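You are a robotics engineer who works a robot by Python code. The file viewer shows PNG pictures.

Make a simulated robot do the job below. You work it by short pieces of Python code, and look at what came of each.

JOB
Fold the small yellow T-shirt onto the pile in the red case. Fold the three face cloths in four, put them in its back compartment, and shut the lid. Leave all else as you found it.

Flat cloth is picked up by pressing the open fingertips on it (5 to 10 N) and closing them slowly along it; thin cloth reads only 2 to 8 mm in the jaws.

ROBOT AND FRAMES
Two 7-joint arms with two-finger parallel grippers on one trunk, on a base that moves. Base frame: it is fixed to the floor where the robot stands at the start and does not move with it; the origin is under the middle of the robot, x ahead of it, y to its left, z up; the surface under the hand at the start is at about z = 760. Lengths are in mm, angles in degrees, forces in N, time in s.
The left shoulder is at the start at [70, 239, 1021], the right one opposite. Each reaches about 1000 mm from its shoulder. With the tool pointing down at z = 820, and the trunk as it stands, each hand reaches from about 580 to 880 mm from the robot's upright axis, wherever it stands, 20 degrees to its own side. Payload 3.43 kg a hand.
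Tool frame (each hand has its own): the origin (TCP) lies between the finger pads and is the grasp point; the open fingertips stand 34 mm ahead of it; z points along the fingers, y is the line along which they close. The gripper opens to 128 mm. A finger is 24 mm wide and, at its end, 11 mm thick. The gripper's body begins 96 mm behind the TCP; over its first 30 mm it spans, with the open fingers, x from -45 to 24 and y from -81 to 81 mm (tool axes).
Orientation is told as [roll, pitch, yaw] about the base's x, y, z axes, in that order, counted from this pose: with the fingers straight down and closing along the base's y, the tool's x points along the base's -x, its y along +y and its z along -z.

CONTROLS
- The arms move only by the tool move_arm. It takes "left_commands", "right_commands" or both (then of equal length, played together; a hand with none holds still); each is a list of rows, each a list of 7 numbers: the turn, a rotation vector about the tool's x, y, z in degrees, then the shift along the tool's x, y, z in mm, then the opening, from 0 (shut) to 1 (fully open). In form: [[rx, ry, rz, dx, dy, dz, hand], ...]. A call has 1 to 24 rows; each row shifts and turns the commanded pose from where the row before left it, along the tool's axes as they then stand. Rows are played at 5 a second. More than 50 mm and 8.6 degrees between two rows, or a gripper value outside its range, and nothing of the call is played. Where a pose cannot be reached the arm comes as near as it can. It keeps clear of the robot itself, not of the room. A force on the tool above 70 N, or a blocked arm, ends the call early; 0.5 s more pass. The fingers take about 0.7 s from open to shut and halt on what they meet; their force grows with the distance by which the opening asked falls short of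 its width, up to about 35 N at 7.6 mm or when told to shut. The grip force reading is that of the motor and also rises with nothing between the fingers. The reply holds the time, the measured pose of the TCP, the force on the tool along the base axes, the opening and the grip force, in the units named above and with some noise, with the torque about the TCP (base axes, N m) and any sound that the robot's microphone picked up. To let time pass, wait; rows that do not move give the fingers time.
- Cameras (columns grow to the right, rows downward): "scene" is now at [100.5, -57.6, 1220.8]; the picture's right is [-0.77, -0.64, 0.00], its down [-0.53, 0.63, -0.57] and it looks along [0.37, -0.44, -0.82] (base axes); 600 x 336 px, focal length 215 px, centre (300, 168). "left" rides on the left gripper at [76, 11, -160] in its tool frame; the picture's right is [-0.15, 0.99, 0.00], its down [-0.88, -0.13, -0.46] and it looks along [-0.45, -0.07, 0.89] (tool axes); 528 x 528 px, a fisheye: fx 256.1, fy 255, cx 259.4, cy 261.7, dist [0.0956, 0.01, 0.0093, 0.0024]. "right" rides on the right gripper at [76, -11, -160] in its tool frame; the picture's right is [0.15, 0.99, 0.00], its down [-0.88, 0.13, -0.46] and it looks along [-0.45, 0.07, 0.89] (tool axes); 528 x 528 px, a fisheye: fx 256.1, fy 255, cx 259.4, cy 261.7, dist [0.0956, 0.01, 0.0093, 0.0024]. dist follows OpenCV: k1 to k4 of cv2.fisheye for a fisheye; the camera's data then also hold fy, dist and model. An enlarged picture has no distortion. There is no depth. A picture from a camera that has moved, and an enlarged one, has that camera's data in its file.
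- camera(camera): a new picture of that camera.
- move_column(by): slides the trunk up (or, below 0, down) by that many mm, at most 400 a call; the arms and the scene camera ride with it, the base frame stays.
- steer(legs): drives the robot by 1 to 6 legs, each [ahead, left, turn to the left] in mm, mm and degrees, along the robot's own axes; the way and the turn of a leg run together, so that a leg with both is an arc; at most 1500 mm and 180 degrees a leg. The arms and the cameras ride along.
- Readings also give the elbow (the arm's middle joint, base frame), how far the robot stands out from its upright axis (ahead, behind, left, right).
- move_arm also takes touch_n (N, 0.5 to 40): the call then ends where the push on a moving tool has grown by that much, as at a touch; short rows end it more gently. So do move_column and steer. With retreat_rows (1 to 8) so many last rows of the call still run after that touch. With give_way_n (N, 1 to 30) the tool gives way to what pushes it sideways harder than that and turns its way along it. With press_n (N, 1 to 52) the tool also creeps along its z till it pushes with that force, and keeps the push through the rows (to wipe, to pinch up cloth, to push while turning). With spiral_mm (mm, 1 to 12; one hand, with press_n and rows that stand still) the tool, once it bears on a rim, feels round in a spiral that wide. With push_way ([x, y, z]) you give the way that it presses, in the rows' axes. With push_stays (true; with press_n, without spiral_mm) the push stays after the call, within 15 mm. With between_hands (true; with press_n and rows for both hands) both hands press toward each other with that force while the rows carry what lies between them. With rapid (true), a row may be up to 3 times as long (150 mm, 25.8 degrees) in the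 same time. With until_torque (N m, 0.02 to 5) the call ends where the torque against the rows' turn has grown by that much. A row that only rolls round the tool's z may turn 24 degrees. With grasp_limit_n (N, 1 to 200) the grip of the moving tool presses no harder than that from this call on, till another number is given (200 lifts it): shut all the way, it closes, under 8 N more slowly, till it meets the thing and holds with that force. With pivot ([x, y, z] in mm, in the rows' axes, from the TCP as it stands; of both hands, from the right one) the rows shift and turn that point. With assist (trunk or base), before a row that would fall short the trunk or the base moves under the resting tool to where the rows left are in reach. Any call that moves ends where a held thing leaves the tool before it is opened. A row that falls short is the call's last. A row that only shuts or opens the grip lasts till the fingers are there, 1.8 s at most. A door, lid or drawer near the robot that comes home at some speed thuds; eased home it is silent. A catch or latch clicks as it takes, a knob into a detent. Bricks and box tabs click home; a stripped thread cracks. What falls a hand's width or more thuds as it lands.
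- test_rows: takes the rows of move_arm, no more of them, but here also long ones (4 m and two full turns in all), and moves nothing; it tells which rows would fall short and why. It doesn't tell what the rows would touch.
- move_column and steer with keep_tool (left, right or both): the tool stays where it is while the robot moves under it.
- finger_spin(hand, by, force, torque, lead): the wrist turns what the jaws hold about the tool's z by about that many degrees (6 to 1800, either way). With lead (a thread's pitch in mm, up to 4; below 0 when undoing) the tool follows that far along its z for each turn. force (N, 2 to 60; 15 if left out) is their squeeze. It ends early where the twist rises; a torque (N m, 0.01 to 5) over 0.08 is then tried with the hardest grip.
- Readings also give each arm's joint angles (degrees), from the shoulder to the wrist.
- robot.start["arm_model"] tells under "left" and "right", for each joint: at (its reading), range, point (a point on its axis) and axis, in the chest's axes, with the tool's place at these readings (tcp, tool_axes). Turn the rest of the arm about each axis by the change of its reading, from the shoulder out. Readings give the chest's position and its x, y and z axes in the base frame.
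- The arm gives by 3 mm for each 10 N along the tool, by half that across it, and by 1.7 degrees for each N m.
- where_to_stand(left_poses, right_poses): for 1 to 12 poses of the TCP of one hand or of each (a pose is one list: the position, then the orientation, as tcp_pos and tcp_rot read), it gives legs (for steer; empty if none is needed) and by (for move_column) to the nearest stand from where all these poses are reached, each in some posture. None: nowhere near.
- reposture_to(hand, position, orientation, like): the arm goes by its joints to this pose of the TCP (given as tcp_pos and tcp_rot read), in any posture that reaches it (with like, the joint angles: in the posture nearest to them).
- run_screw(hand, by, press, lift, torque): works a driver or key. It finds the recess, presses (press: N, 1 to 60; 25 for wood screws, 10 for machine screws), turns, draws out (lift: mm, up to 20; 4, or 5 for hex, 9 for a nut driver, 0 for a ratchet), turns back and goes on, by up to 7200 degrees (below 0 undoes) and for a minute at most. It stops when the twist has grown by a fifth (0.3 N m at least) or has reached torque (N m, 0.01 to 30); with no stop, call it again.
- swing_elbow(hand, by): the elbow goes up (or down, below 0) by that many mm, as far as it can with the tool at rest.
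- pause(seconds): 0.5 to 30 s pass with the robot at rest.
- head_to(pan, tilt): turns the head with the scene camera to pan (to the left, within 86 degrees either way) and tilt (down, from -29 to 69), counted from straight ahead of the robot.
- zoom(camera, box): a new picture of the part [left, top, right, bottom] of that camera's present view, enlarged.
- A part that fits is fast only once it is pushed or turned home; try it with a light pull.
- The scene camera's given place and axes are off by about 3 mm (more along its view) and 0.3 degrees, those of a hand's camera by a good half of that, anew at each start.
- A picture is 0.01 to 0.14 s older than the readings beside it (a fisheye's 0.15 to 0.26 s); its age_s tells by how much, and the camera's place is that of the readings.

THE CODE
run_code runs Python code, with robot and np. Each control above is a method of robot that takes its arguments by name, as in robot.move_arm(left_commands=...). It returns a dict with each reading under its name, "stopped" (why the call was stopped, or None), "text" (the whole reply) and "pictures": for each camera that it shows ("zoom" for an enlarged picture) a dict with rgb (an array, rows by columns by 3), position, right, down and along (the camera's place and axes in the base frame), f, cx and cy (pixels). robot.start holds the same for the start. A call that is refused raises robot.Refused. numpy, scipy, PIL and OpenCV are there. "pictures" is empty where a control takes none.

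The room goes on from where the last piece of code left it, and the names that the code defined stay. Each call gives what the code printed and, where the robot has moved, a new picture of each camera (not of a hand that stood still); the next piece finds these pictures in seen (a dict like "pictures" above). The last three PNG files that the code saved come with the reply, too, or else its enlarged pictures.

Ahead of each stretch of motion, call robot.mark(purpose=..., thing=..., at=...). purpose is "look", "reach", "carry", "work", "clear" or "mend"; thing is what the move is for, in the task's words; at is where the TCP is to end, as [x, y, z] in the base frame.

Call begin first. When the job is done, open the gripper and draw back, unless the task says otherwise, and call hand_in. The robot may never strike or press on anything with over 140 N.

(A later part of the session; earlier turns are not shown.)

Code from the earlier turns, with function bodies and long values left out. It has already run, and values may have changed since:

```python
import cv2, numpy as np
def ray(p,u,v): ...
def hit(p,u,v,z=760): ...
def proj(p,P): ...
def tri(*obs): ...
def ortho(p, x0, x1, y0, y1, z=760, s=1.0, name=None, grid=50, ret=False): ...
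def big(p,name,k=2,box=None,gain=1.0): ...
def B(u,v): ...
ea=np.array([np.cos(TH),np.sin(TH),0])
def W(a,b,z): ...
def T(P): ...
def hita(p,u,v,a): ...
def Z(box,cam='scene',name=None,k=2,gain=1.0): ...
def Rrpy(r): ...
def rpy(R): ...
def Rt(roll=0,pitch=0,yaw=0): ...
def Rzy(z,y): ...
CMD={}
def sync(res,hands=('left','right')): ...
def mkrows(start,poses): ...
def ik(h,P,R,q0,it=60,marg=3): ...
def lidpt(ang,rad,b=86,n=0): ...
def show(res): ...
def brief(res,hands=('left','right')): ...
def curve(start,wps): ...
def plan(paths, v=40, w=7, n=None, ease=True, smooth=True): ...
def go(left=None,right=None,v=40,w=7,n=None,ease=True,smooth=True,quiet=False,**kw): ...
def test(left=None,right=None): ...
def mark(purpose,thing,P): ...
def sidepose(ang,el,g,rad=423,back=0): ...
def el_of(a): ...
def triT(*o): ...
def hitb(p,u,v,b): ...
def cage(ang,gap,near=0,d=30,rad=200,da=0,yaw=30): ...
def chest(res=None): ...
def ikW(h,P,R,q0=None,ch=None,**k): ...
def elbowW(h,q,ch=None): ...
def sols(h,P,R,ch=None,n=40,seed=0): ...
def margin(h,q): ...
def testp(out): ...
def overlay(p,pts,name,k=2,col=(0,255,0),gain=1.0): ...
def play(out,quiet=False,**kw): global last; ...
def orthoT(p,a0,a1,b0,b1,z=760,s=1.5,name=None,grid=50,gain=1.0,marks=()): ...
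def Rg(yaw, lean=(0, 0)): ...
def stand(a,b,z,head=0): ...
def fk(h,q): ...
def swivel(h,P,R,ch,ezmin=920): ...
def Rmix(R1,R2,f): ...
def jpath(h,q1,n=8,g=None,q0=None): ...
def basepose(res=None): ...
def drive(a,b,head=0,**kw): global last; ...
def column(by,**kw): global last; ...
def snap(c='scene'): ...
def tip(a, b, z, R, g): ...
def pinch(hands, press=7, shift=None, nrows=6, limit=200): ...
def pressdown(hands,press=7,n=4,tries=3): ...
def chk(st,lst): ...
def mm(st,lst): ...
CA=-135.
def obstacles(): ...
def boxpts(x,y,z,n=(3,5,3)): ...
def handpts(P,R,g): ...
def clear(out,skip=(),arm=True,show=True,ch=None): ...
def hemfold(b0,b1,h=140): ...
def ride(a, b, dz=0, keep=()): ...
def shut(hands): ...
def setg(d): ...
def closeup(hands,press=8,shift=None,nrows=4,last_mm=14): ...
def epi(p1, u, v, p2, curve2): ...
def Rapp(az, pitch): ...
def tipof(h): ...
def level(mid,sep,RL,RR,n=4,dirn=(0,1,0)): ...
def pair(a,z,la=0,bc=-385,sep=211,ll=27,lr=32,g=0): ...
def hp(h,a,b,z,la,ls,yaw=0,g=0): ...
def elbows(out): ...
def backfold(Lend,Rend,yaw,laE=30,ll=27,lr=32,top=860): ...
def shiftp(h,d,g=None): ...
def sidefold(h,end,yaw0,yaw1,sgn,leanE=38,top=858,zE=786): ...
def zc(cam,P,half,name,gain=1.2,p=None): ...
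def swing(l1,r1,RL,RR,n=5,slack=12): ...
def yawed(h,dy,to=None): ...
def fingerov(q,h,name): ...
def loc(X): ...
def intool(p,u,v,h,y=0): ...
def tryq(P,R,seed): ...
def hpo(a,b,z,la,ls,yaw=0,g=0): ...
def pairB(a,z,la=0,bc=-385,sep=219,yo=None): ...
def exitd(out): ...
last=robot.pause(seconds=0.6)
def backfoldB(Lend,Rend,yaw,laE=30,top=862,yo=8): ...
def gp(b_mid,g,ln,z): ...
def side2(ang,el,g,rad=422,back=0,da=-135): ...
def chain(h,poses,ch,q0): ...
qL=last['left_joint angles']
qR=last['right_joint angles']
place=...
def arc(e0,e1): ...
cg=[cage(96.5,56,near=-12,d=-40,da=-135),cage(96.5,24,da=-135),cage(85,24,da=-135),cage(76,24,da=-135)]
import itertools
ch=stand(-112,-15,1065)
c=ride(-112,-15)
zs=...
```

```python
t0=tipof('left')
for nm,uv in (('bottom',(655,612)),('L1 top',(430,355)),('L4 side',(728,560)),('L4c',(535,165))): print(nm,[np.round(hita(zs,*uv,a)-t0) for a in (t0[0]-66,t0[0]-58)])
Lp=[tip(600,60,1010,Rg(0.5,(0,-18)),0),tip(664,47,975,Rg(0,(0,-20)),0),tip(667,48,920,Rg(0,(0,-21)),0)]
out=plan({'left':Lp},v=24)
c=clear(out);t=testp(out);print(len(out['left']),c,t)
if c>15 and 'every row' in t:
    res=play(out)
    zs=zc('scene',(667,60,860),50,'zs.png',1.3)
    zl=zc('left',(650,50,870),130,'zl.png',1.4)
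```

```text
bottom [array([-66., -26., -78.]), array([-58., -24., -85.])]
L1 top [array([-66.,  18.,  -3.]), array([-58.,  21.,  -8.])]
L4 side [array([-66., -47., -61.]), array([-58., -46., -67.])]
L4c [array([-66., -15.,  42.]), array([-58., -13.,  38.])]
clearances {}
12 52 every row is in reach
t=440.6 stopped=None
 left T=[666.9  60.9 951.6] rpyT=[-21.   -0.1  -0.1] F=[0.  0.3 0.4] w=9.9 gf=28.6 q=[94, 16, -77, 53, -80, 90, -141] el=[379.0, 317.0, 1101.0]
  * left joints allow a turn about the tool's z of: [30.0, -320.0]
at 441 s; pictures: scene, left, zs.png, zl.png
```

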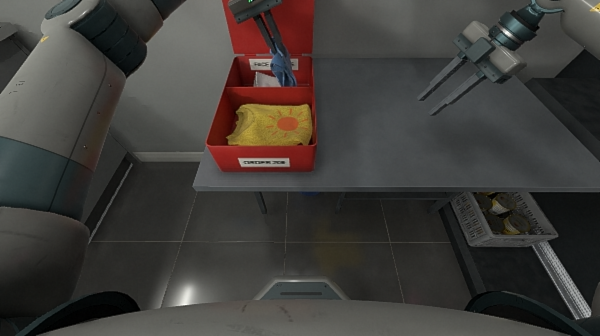

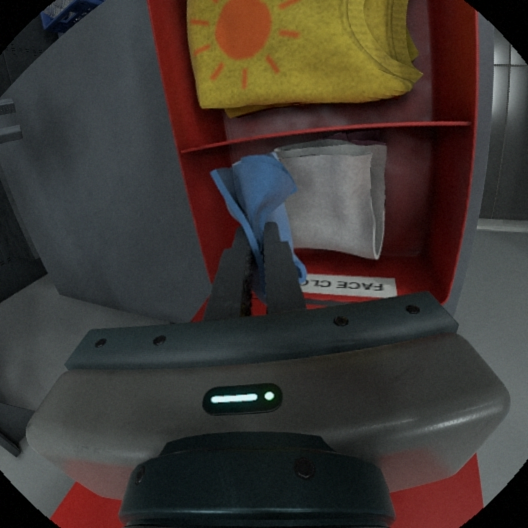

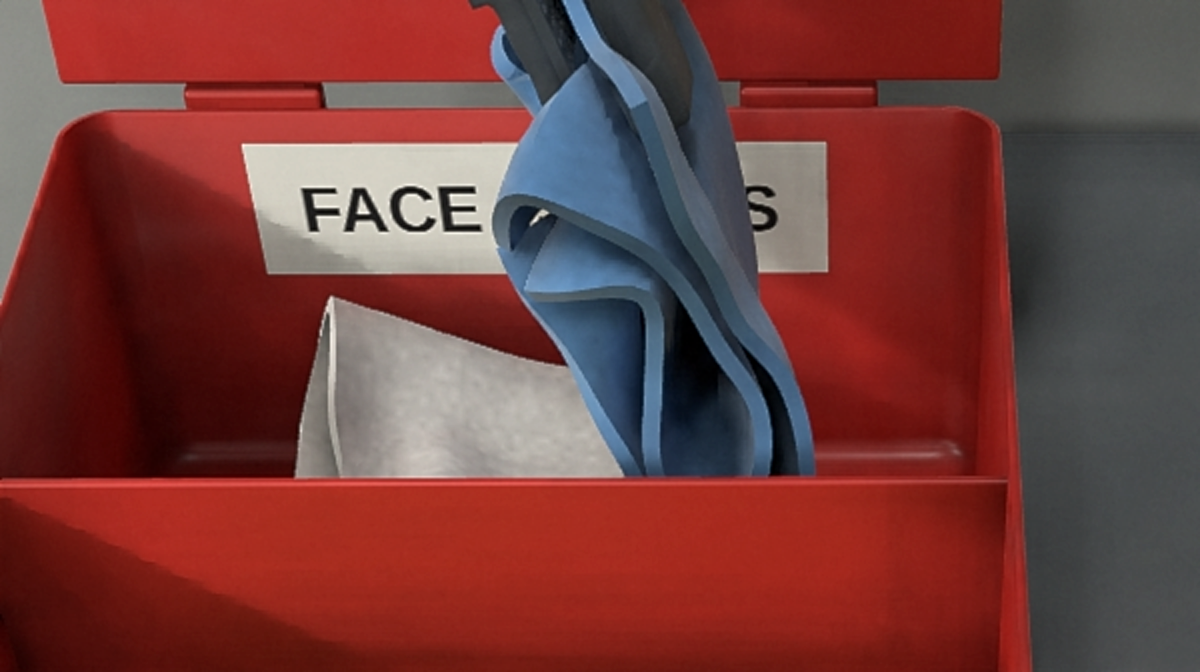

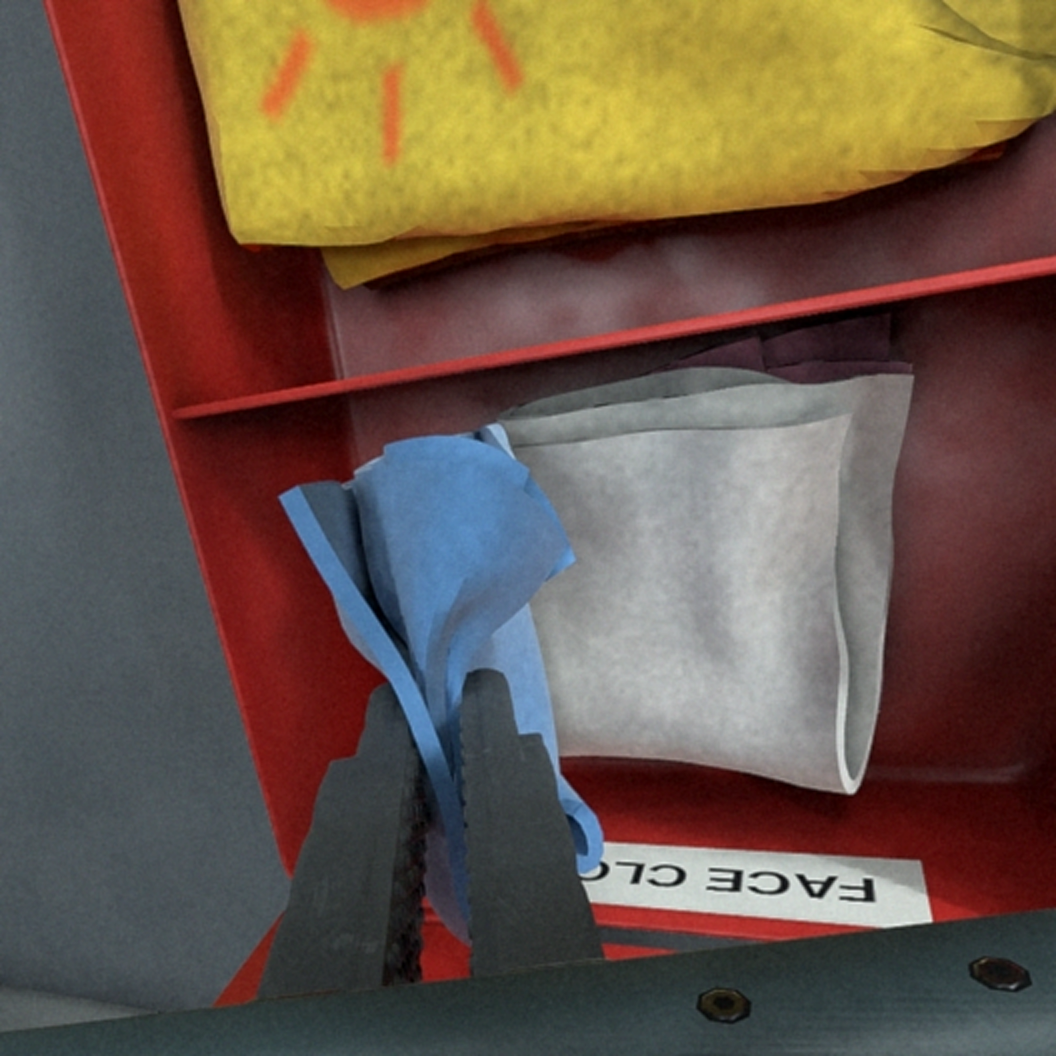

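```python
Lp=[tip(668,60,890,Rg(0,(0,-22)),0),tip(668,72,870,Rg(0,(0,-24)),0),tip(668,93,846,Rg(0,(0,-25)),0),tip(668,105,826,Rg(0,(0,-25)),0)]
out=plan({'left':Lp},v=14)
c=clear(out);t=testp(out);print(len(out['left']),c,t)
if c>10 and 'every row' in t:
    mark('carry','folded blue face cloth',Lp[-1][0])
    res=play(out)
    zs=zc('scene',(667,80,840),45,'zs.png',1.4)
    zl=zc('left',(640,80,820),120,'zl.png',1.5)
```

```text
clearances {('left', 'caseL'): (34, 9), ('left', 'lid'): (37, 9)}
10 34 every row is in reach
t=443.2 stopped=None
 left T=[667.7 120.8 857.2] rpyT=[-25.    0.    0.1] F=[-0.6  0.3  2.3] w=9.9 gf=28.3 q=[84, 24, -76, 57, -80, 84, -147] el=[363.0, 374.0, 1037.0]
  * left joints allow a turn about the tool's z of: [20.0, -340.0]
at 443 s; pictures: scene, left, zs.png, zl.png
```

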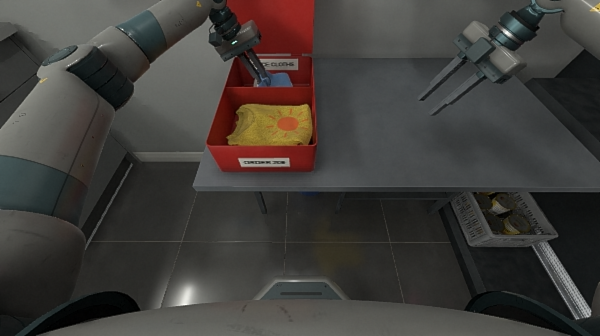

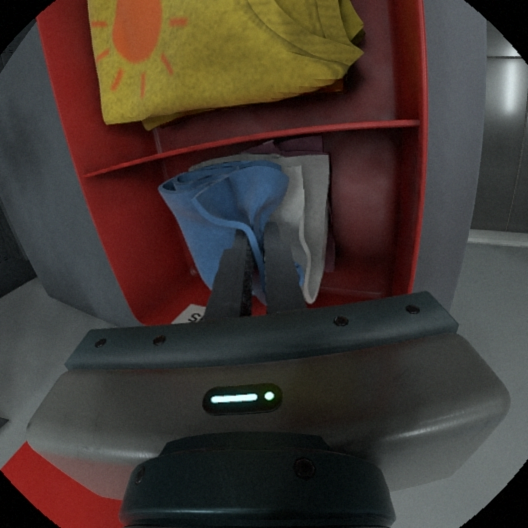

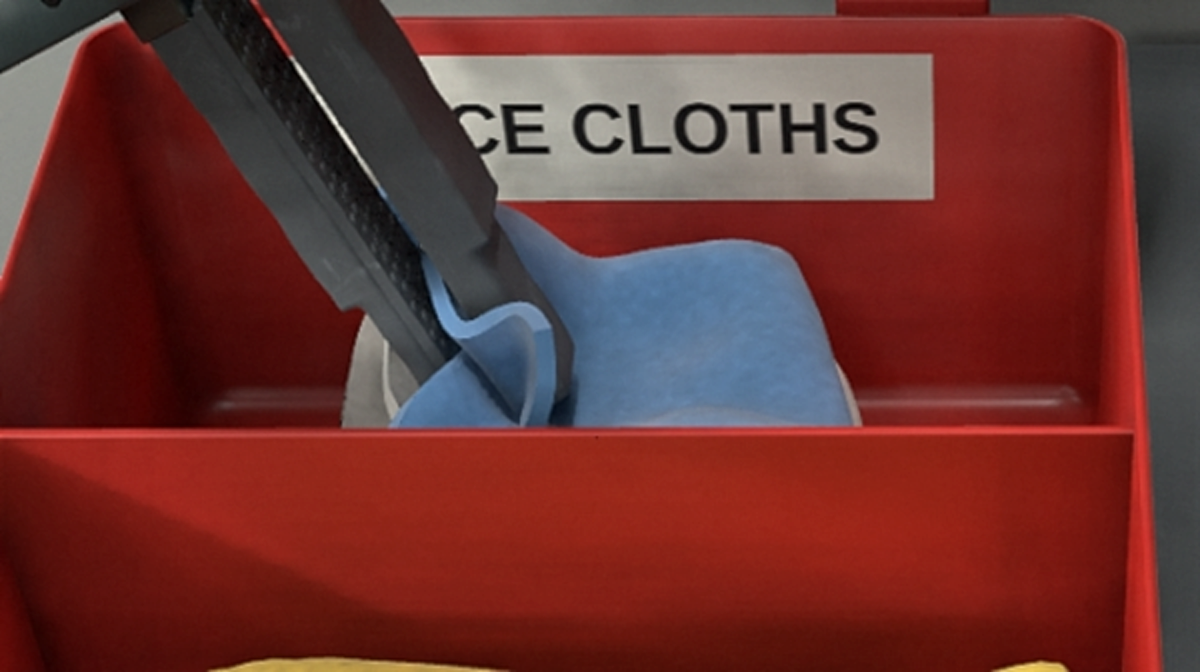

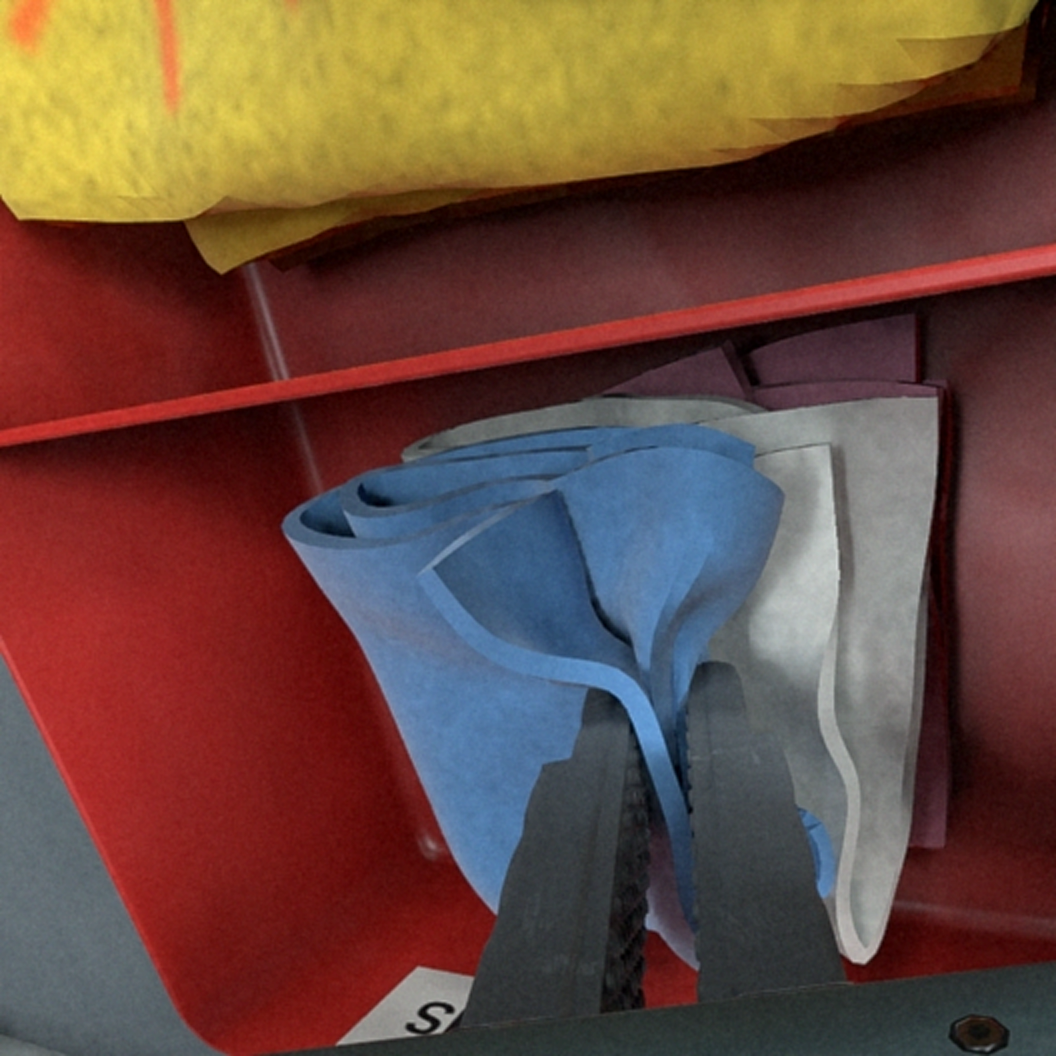

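```python
sync(last,['left'])
Lp1=[tip(668,110,834,Rg(0,(0,-24)),18),tip(668,128,838,Rg(0,(0,-17)),50),tip(666,150,840,Rg(0,(0,-9)),54)]
Lp2=[tip(666,158,866,Rg(0,(0,-6)),56),tip(672,130,925,Rg(0,(0,-2)),60)]
o1=plan({'left':Lp1},n=8,ease=False)
c=clear(o1);t=testp(o1);print(c,t)
if c>8 and 'every row' in t:
    mark('clear','folded blue face cloth',Lp2[-1][0])
    res=play(o1,quiet=True)
    res=go(left=Lp2,v=24)
    pl=snap('left');orthoT(pl,560,780,-70,240,z=820,s=3,name='lo.png',grid=20,gain=1.4)
    zs=zc('scene',(667,80,840),45,'zs.png',1.4)
    zl=zc('left',(655,85,815),85,'zl.png',1.5)
```

```text
clearances {('left', 'caseL'): (11, 7), ('left', 'lid'): (40, 0)}
11 every row is in reach
t=446.8 stopped=None
 left T=[672.1 130.5 958.6] rpyT=[-1.9  0.2  0. ] F=[ 0.6 -0.1  0. ] w=58.0 gf=0.0 q=[98, 14, -84, 48, -88, 100, -145] el=[378.0, 302.0, 1132.0]
  * left joints allow a turn about the tool's z of: [20.0, -320.0]
at 447 s; pictures: scene, left, lo.png, zs.png, zl.png
```

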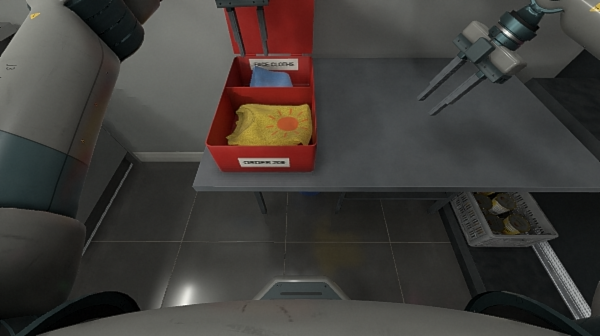

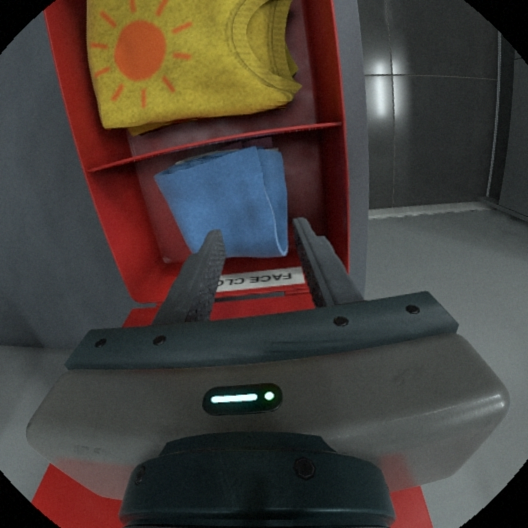

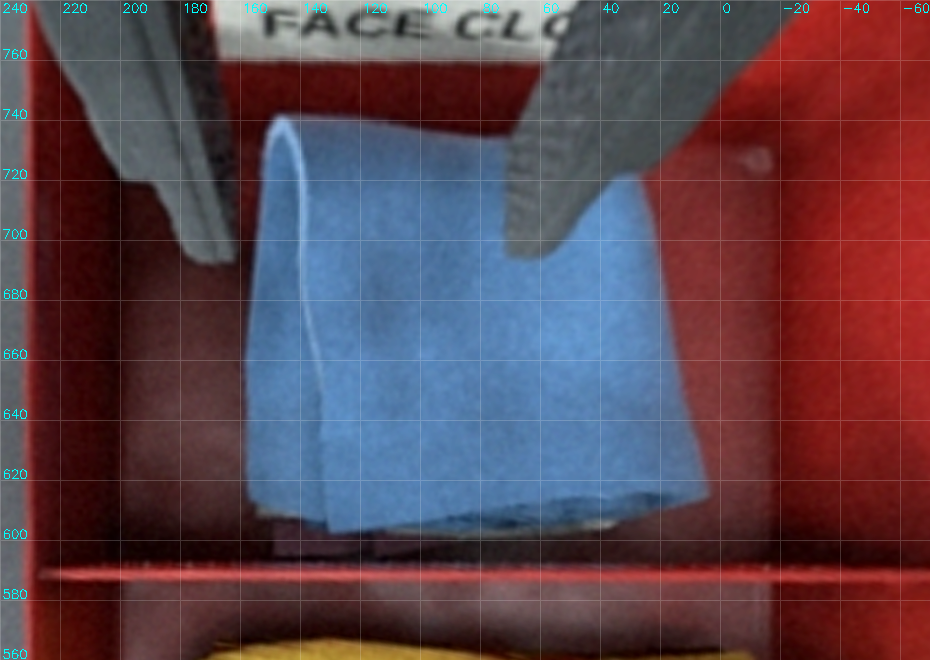

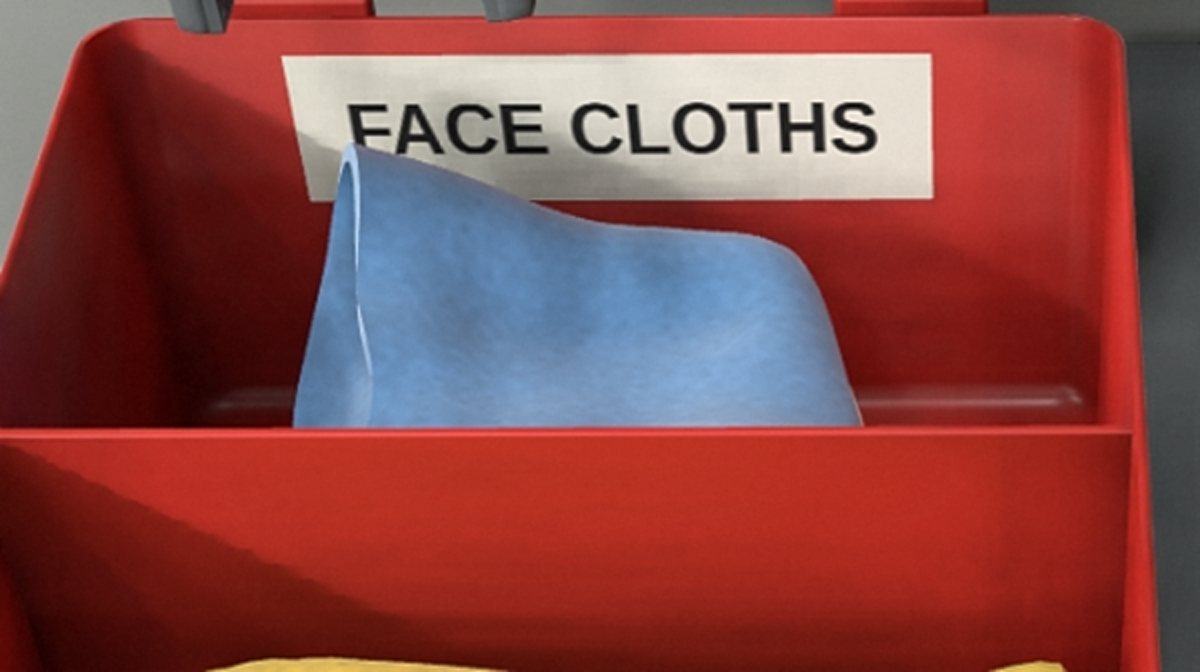

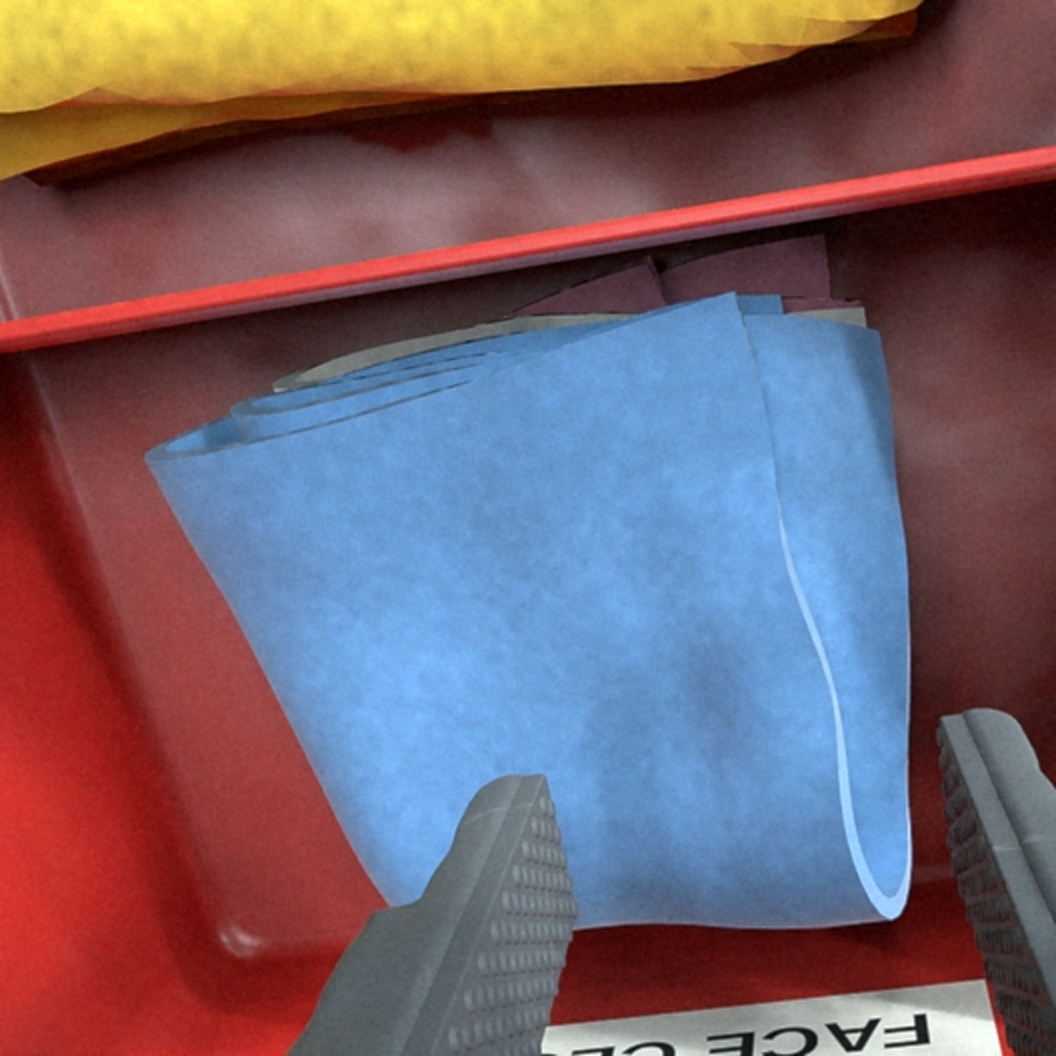

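```python
print('stack corner',triT((zs,350,147),(zl,893,918)))
mark('look','lid of the red case',last['right_tcp_pos'])
last=robot.head_to(pan=0,tilt=30);
s=snap('scene')
pts=[lidpt(96.5,r,b=b)+ea*CA for r in (10,100,200,300,407) for b in (-48.5,219)]+[lidpt(96.5,r,b=b)+ea*CA for r in (407,437) for b in (46,126)]+[W(486+CA,b,z) for b in (-48,219) for z in (760,877)]
overlay(s,pts,'o.png',k=2,gain=1.2)
print(T(s['position']))
```

```text
stack corner (array([720.9, 147.3, 862.8]), [0.3, 0.3])
[  36.1  -10.5 1302.4]
at 448 s; pictures: scene, o.png
```

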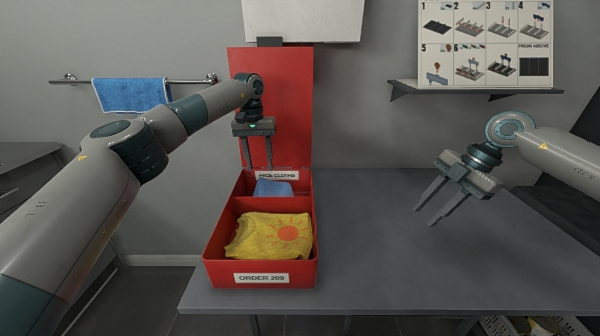

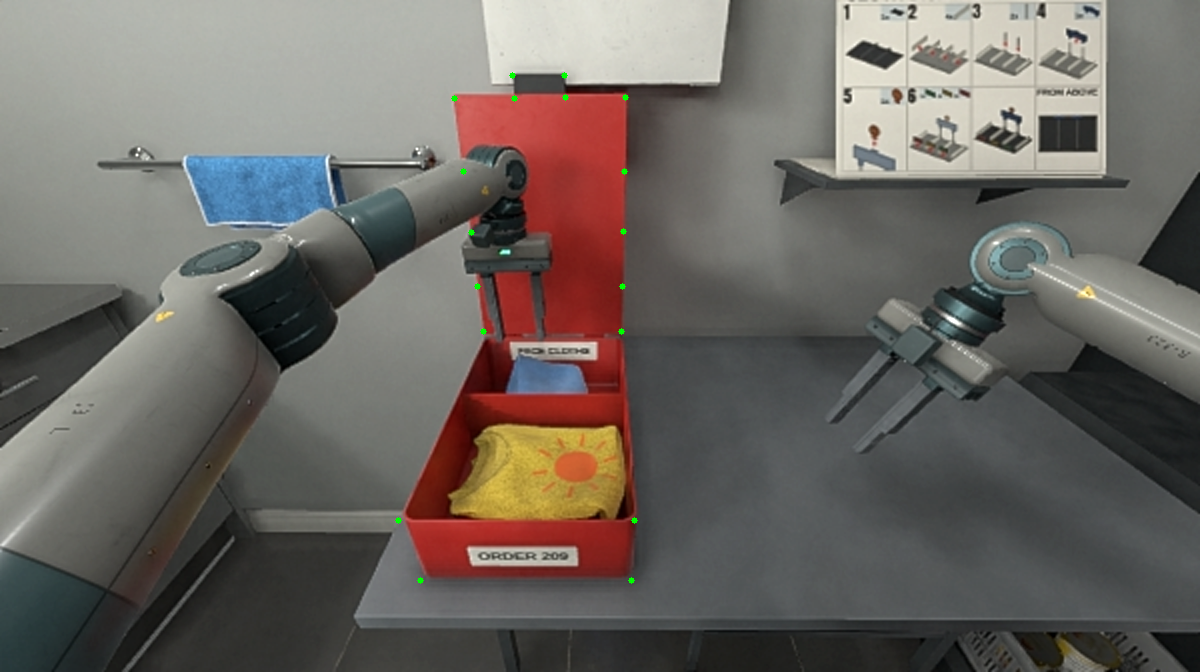

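```python
z1=zc('scene',(808,86,1270),55,None,1.3);overlay(z1,pts,'z1.png',k=1)
z2=zc('scene',(352,86,830),75,None,1.3);overlay(z2,pts,'z2.png',k=1)
z3=zc('scene',(760,86,890),50,None,1.3);overlay(z3,pts,'z3.png',k=1)
```

```text
at 448 s; pictures: z1.png, z2.png, z3.png
```

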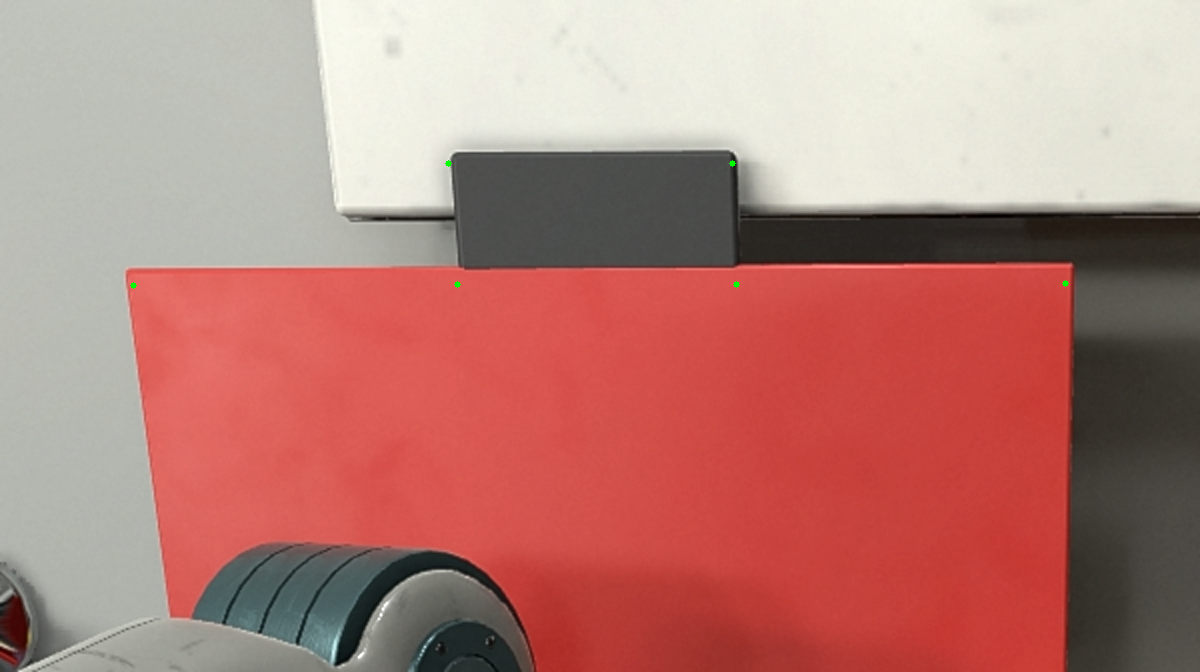

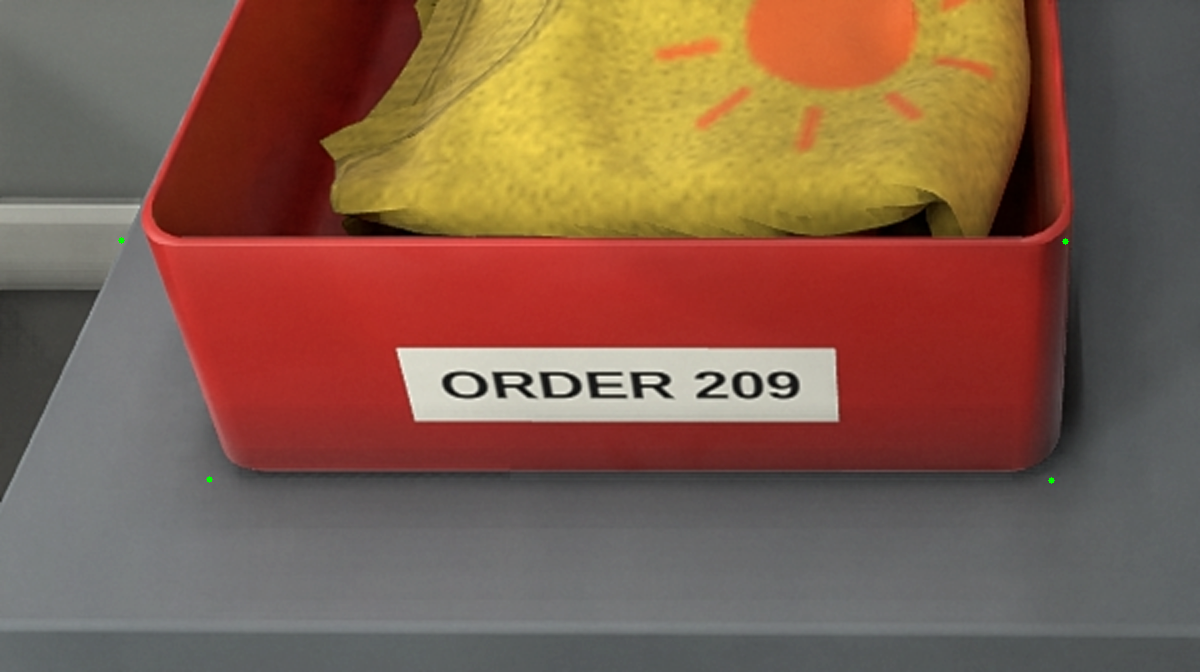

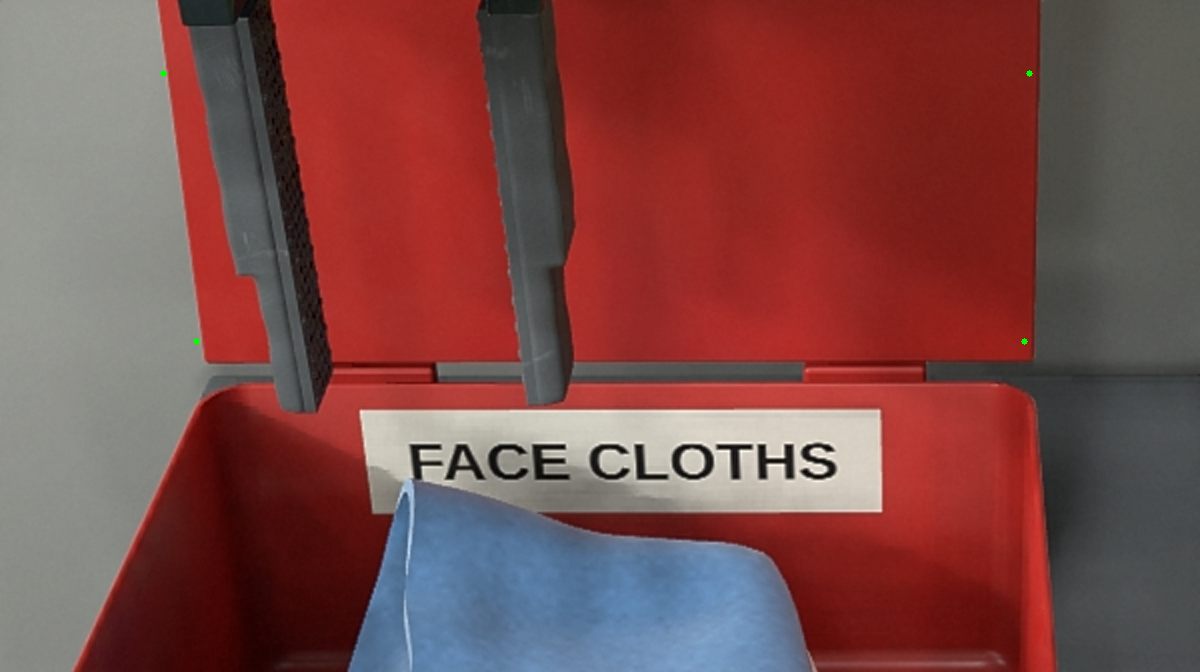

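```python
def side3(ang,el,g,rad=428,ext=10,da=-135,b=85):
    e=np.radians(el);R=Rzy([np.cos(e),0,-np.sin(e)],[0,1,0])
    return lidpt(ang,rad,b=b,n=-1)+ea*da-R[:,2]*(34-ext),R,g/128
sync(last);CMD['left'][2]=60/128;CMD['right'][2]=40/128
E0,E1=32,78
wait=side3(76,E0,108,rad=434,ext=-35)
Lp=[tip(600,110,1020,Rg(0,(14,0)),80),tip(590,90,1220,Rg(0,(42,0)),100),wait]
c0=cage(96,56,near=-12,d=-45,da=-135)
Rp=[(W(560,-290,985),Rmix(CMD['right'][1],c0[1],0.45),48/128),(W(690,-180,1065),Rmix(CMD['right'][1],c0[1],0.88),54/128),c0]
out=plan({'left':Lp,'right':Rp},v=38,w=7)
c=clear(out);t=testp(out);print(len(out['left']),c,t,elbows(out))
arcL=[side3(a,E0+(E1-E0)*(1-a/76),80) for a in (76,65,55,45,35,25,15,7,0)]+[side3(0,E1,80,da=0)]
print(testp(plan({'left':Lp+arcL},v=45,w=8)))
print(testp(plan({'right':Rp+[cage(96,52,near=-10,d=22,da=-135),cage(94.5,24,da=-135),cage(85,24,da=-135),cage(76,24,da=-135),cage(76,52,near=-10,d=22,da=-135),cage(76,56,near=-12,d=-60,da=-135)]},v=45,w=8)))
```

```text
clearances {('right', 'shelf'): (36, 11), ('right', 'lid'): (44, 13)}
14 36 every row is in reach {'left': array([ 377.3,  314.9, 1132.1,  -87.8,   15.6,    0. ]), 'right': array([ 315.6, -480.4,  996.2,  -54.3,   42.1,    0. ])}
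every row is in reach
every row is in reach
at 448 s; pictures: scene
```

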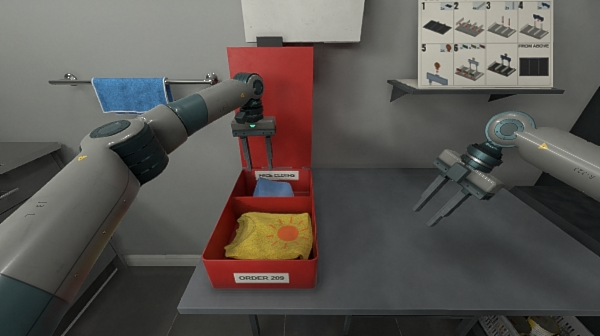

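```python
mark('reach','lid of the red case',c0[0])
res=play(out)
pr=snap('right')
pts2=[lidpt(96,r,b=-49,n=n)+ea*CA for r in (100,150,200,250,300) for n in (-4,0)]
overlay(pr,pts2,'o.png',k=2,gain=1.3)
```

```text
t=452.8 stopped=None
 left T=[ 593.9   86.1 1336.9] rpyT=[ -0.1 -58.3   0.1] F=[-0.4 -1.7  1.3] w=107.1 gf=0.0 q=[126, 23, -78, 88, -111, 91, -118] el=[286.0, 370.0, 1308.0]
 right T=[ 774.1 -135.9 1080.1] rpyT=[ 60.2 -84.1  -0.3] F=[0.8 2.3 2.2] w=56.8 gf=0.1 q=[77, 29, -53, 60, -54, 43, 128] el=[341.0, -434.0, 998.0]
  * left joints allow a turn about the tool's z of: [50.0, -300.0]
  * right joints allow a turn about the tool's z of: [100.0, -300.0]
at 453 s; pictures: scene, right, left, o.png
```

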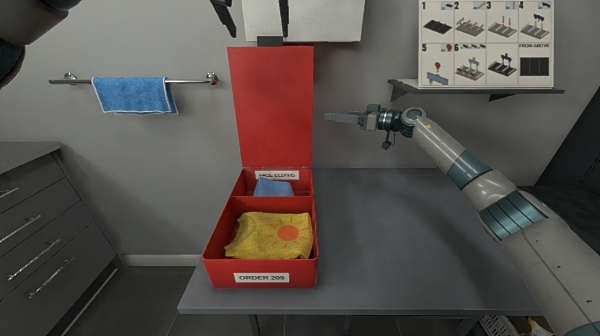

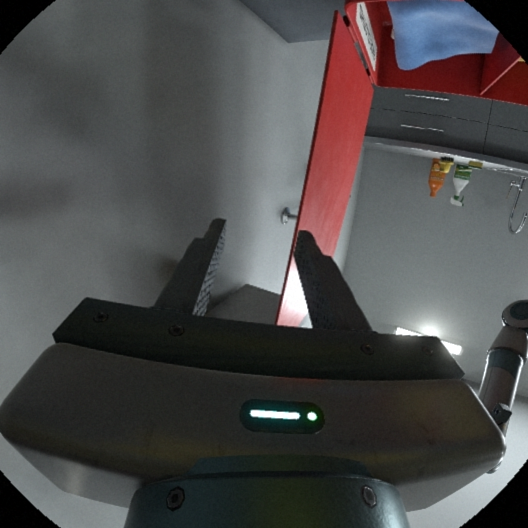

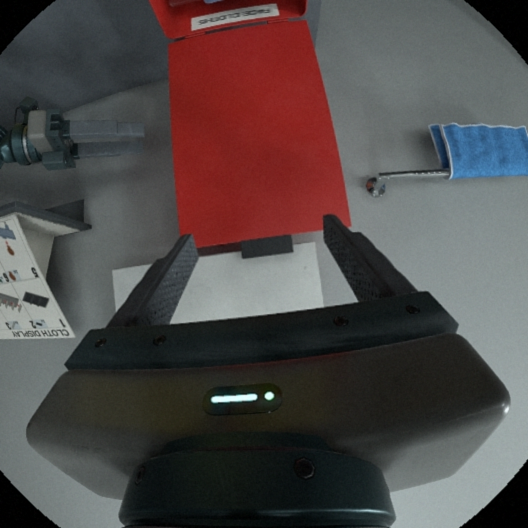

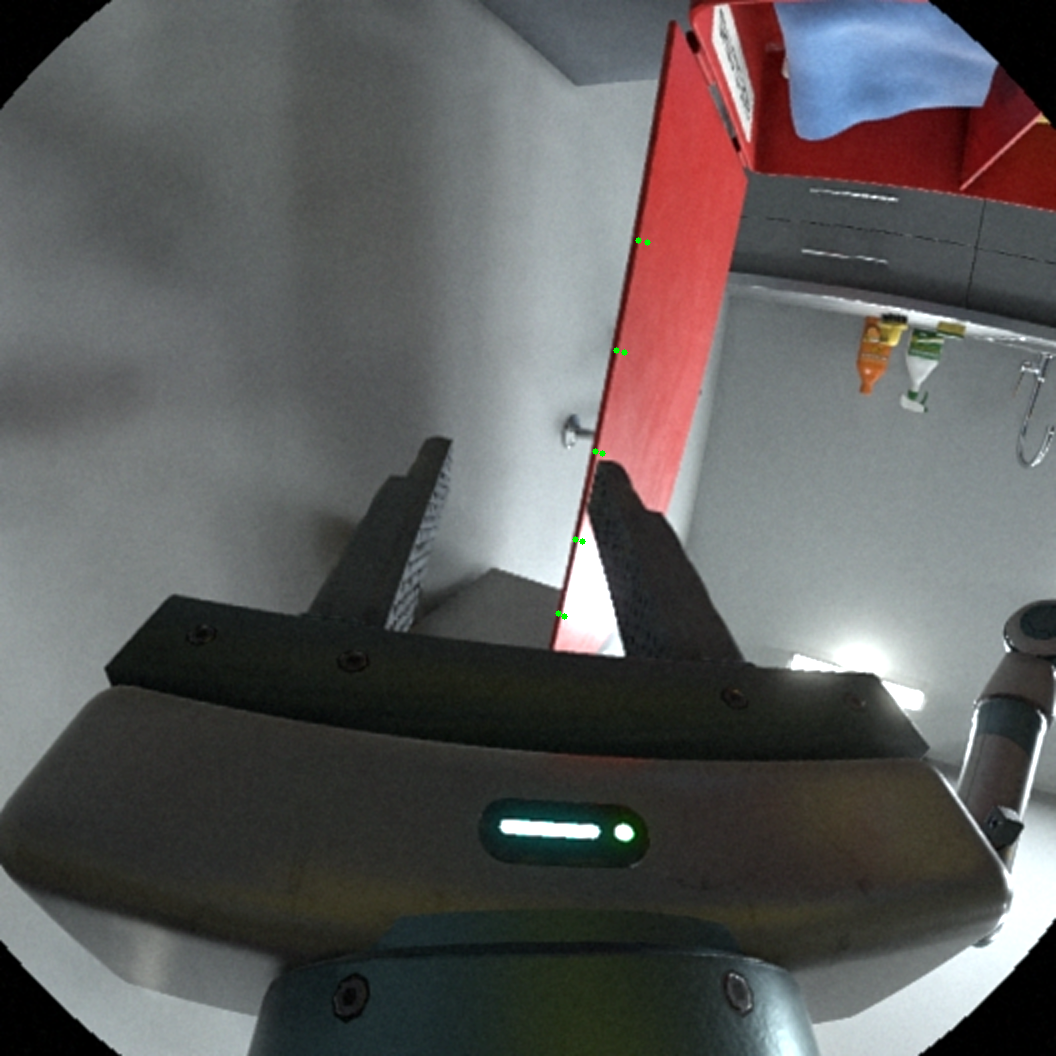

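```python
p1=[cage(96,52,near=-10,d=20,da=-135),cage(96,36,near=-5,d=28,da=-135),cage(95.3,24,near=0,d=30,da=-135)]
mark('reach','lid of the red case',p1[-1][0])
F0=np.array(last['right_wrist_force'])
res=go(right=p1,n=7,grasp_limit_n=14)
dF=np.linalg.norm(np.array(res['right_wrist_force'])-F0);print('dF',dF)
if not res.get('bad') and dF<6:
    p2=[cage(a,24,da=-135) for a in (92,88,84,80,76)]
    mark('work','lid of the red case',p2[-1][0])
    res=go(right=p2,n=10)
    z1=zc('scene',(657,86,1280),60,None,1.3)
    pts3=[lidpt(76,411,b=b)+ea*CA for b in (-48.5,219)]+[lidpt(76,r,b=b)+ea*CA for r in (411,440) for b in (46,126)]
    overlay(z1,pts3,'z1.png',k=1)
    zl=zc('left',(657,86,1290),130,None,1.3);overlay(zl,pts3,'zl.png',k=1)
```

```text
t=454.7 stopped=None
 right T=[ 769.9  -52.3 1080.5] rpyT=[ 60.9 -84.9  -1. ] F=[1.  2.5 2.4] w=34.3 gf=0.1 q=[78, 24, -57, 63, -57, 35, 132] el=[356.0, -401.0, 1000.0]
  * right joints allow a turn about the tool's z of: [110.0, -310.0]
dF 0.37416573867739406
t=458.0 stopped=None
 right T=[ 703.   -51.9 1072.1] rpyT=[-120.1  -76.1 -179.8] F=[-0.1  2.2  2.9] w=23.5 gf=0.6 q=[67, 30, -51, 82, -60, 25, 117] el=[323.0, -437.0, 933.0]
  * right joints allow a turn about the tool's z of: [150.0, -290.0]
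at 458 s; pictures: scene, right, z1.png, zl.png
```

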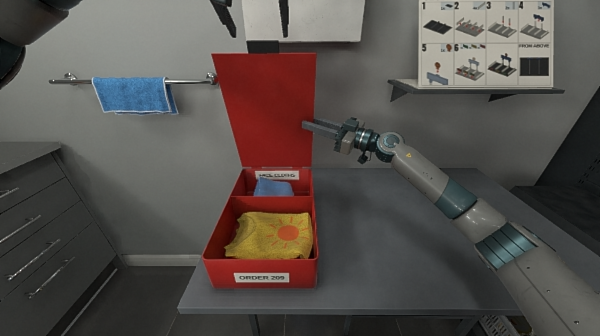

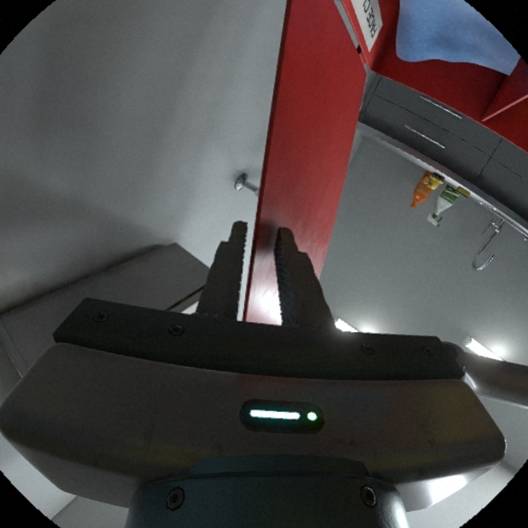

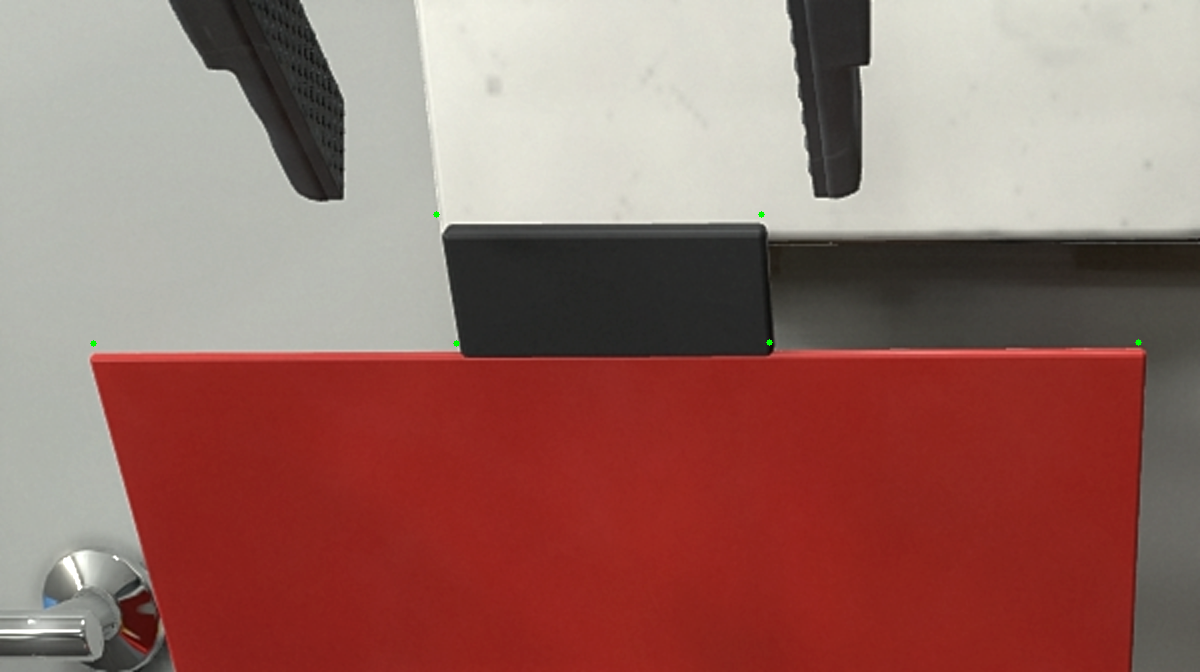

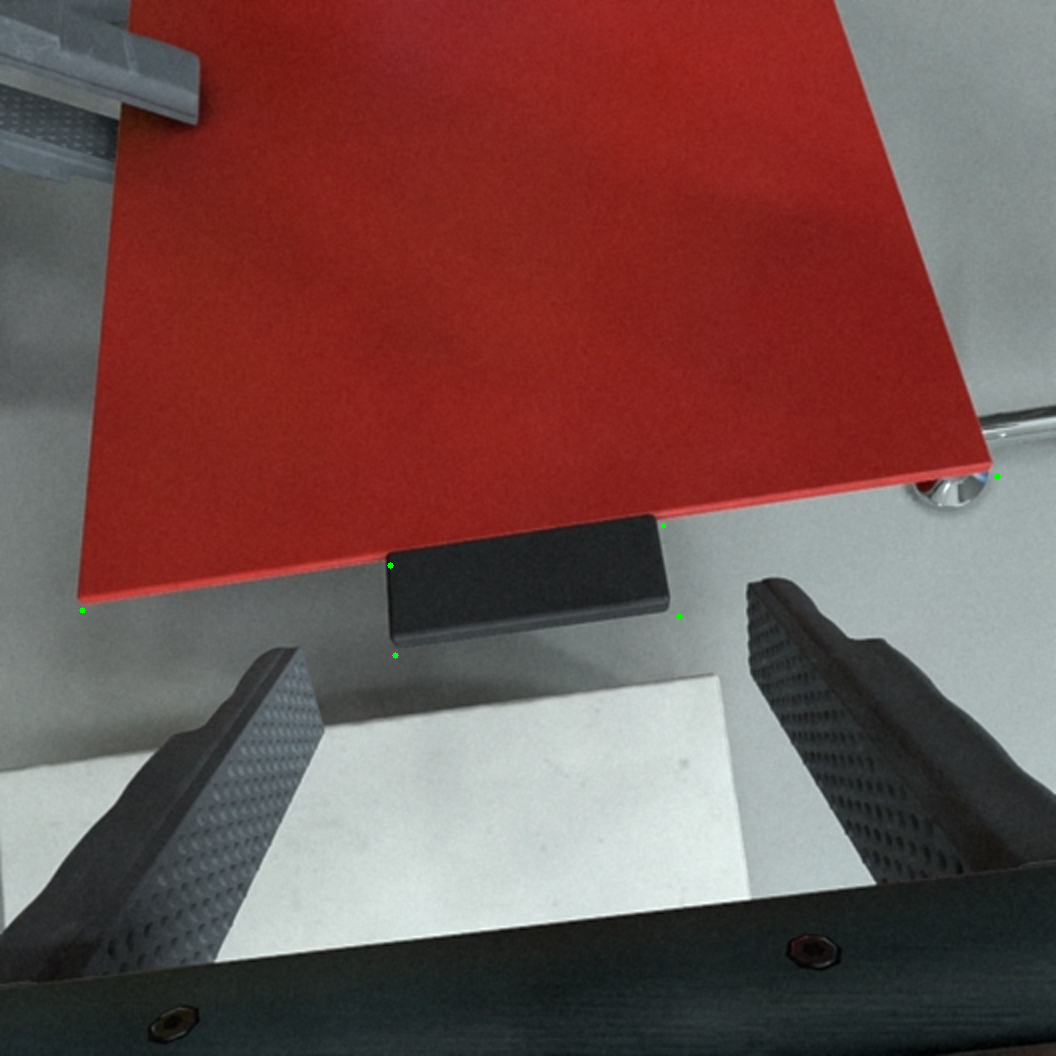

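```python
RAD=425.5
g1=side3(76,E0,92,rad=RAD,b=84.5)
mark('reach','tab of the lid',g1[0])
res=go(left=[side3(76,E0,100,rad=RAD+2,ext=-12,b=84.5),g1],v=14)
res=play({'left':[(CMD['left'][0],CMD['left'][1],0.)]},grasp_limit_n=18)
res=robot.pause(seconds=0.5);last=res;brief(res)
zl=zc('left',(657,86,1290),130,'zl.png',1.4)
z1=zc('scene',(657,86,1280),45,'z1.png',1.4)
```

```text
t=460.1 stopped=None
 left T=[ 635.8   84.8 1305.3] rpyT=[  0.2 -57.8  -0.1] F=[-0.5 -2.6  1.5] w=91.3 gf=0.1 q=[122, 22, -80, 84, -114, 87, -120] el=[303.0, 363.0, 1288.0]
  * left joints allow a turn about the tool's z of: [50.0, -320.0]
t=460.9 stopped=None
 left T=[ 635.4   86.3 1305.1] rpyT=[  0.1 -57.9   0. ] F=[-1.5  0.5  2. ] w=79.8 gf=18.4 q=[122, 22, -80, 84, -114, 87, -119] el=[303.0, 364.0, 1288.0]
  * left_mean force: [-0.82, -0.27, 1.8]
  * right_mean force: [0.2, 2.16, 2.37]
  * left joints allow a turn about the tool's z of: [50.0, -320.0]
t=461.5 stopped=None
 left T=[ 635.5   86.3 1305.1] rpyT=[  0.1 -57.9   0. ] F=[-1.7  0.8  2.1] w=79.8 gf=18.2 q=[122, 22, -80, 84, -114, 87, -119] el=[303.0, 364.0, 1288.0]
 right T=[ 703.   -51.2 1072. ] rpyT=[-119.8  -76.1  179.9] F=[-0.1  2.   2.4] w=23.5 gf=0.3 q=[67, 30, -51, 82, -60, 25, 117] el=[323.0, -437.0, 933.0]
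  * left_mean force: [-1.42, 1.18, 2.12]
  * right_mean force: [0.45, 2.11, 2.55]
at 462 s; pictures: scene, left, zl.png, z1.png
```

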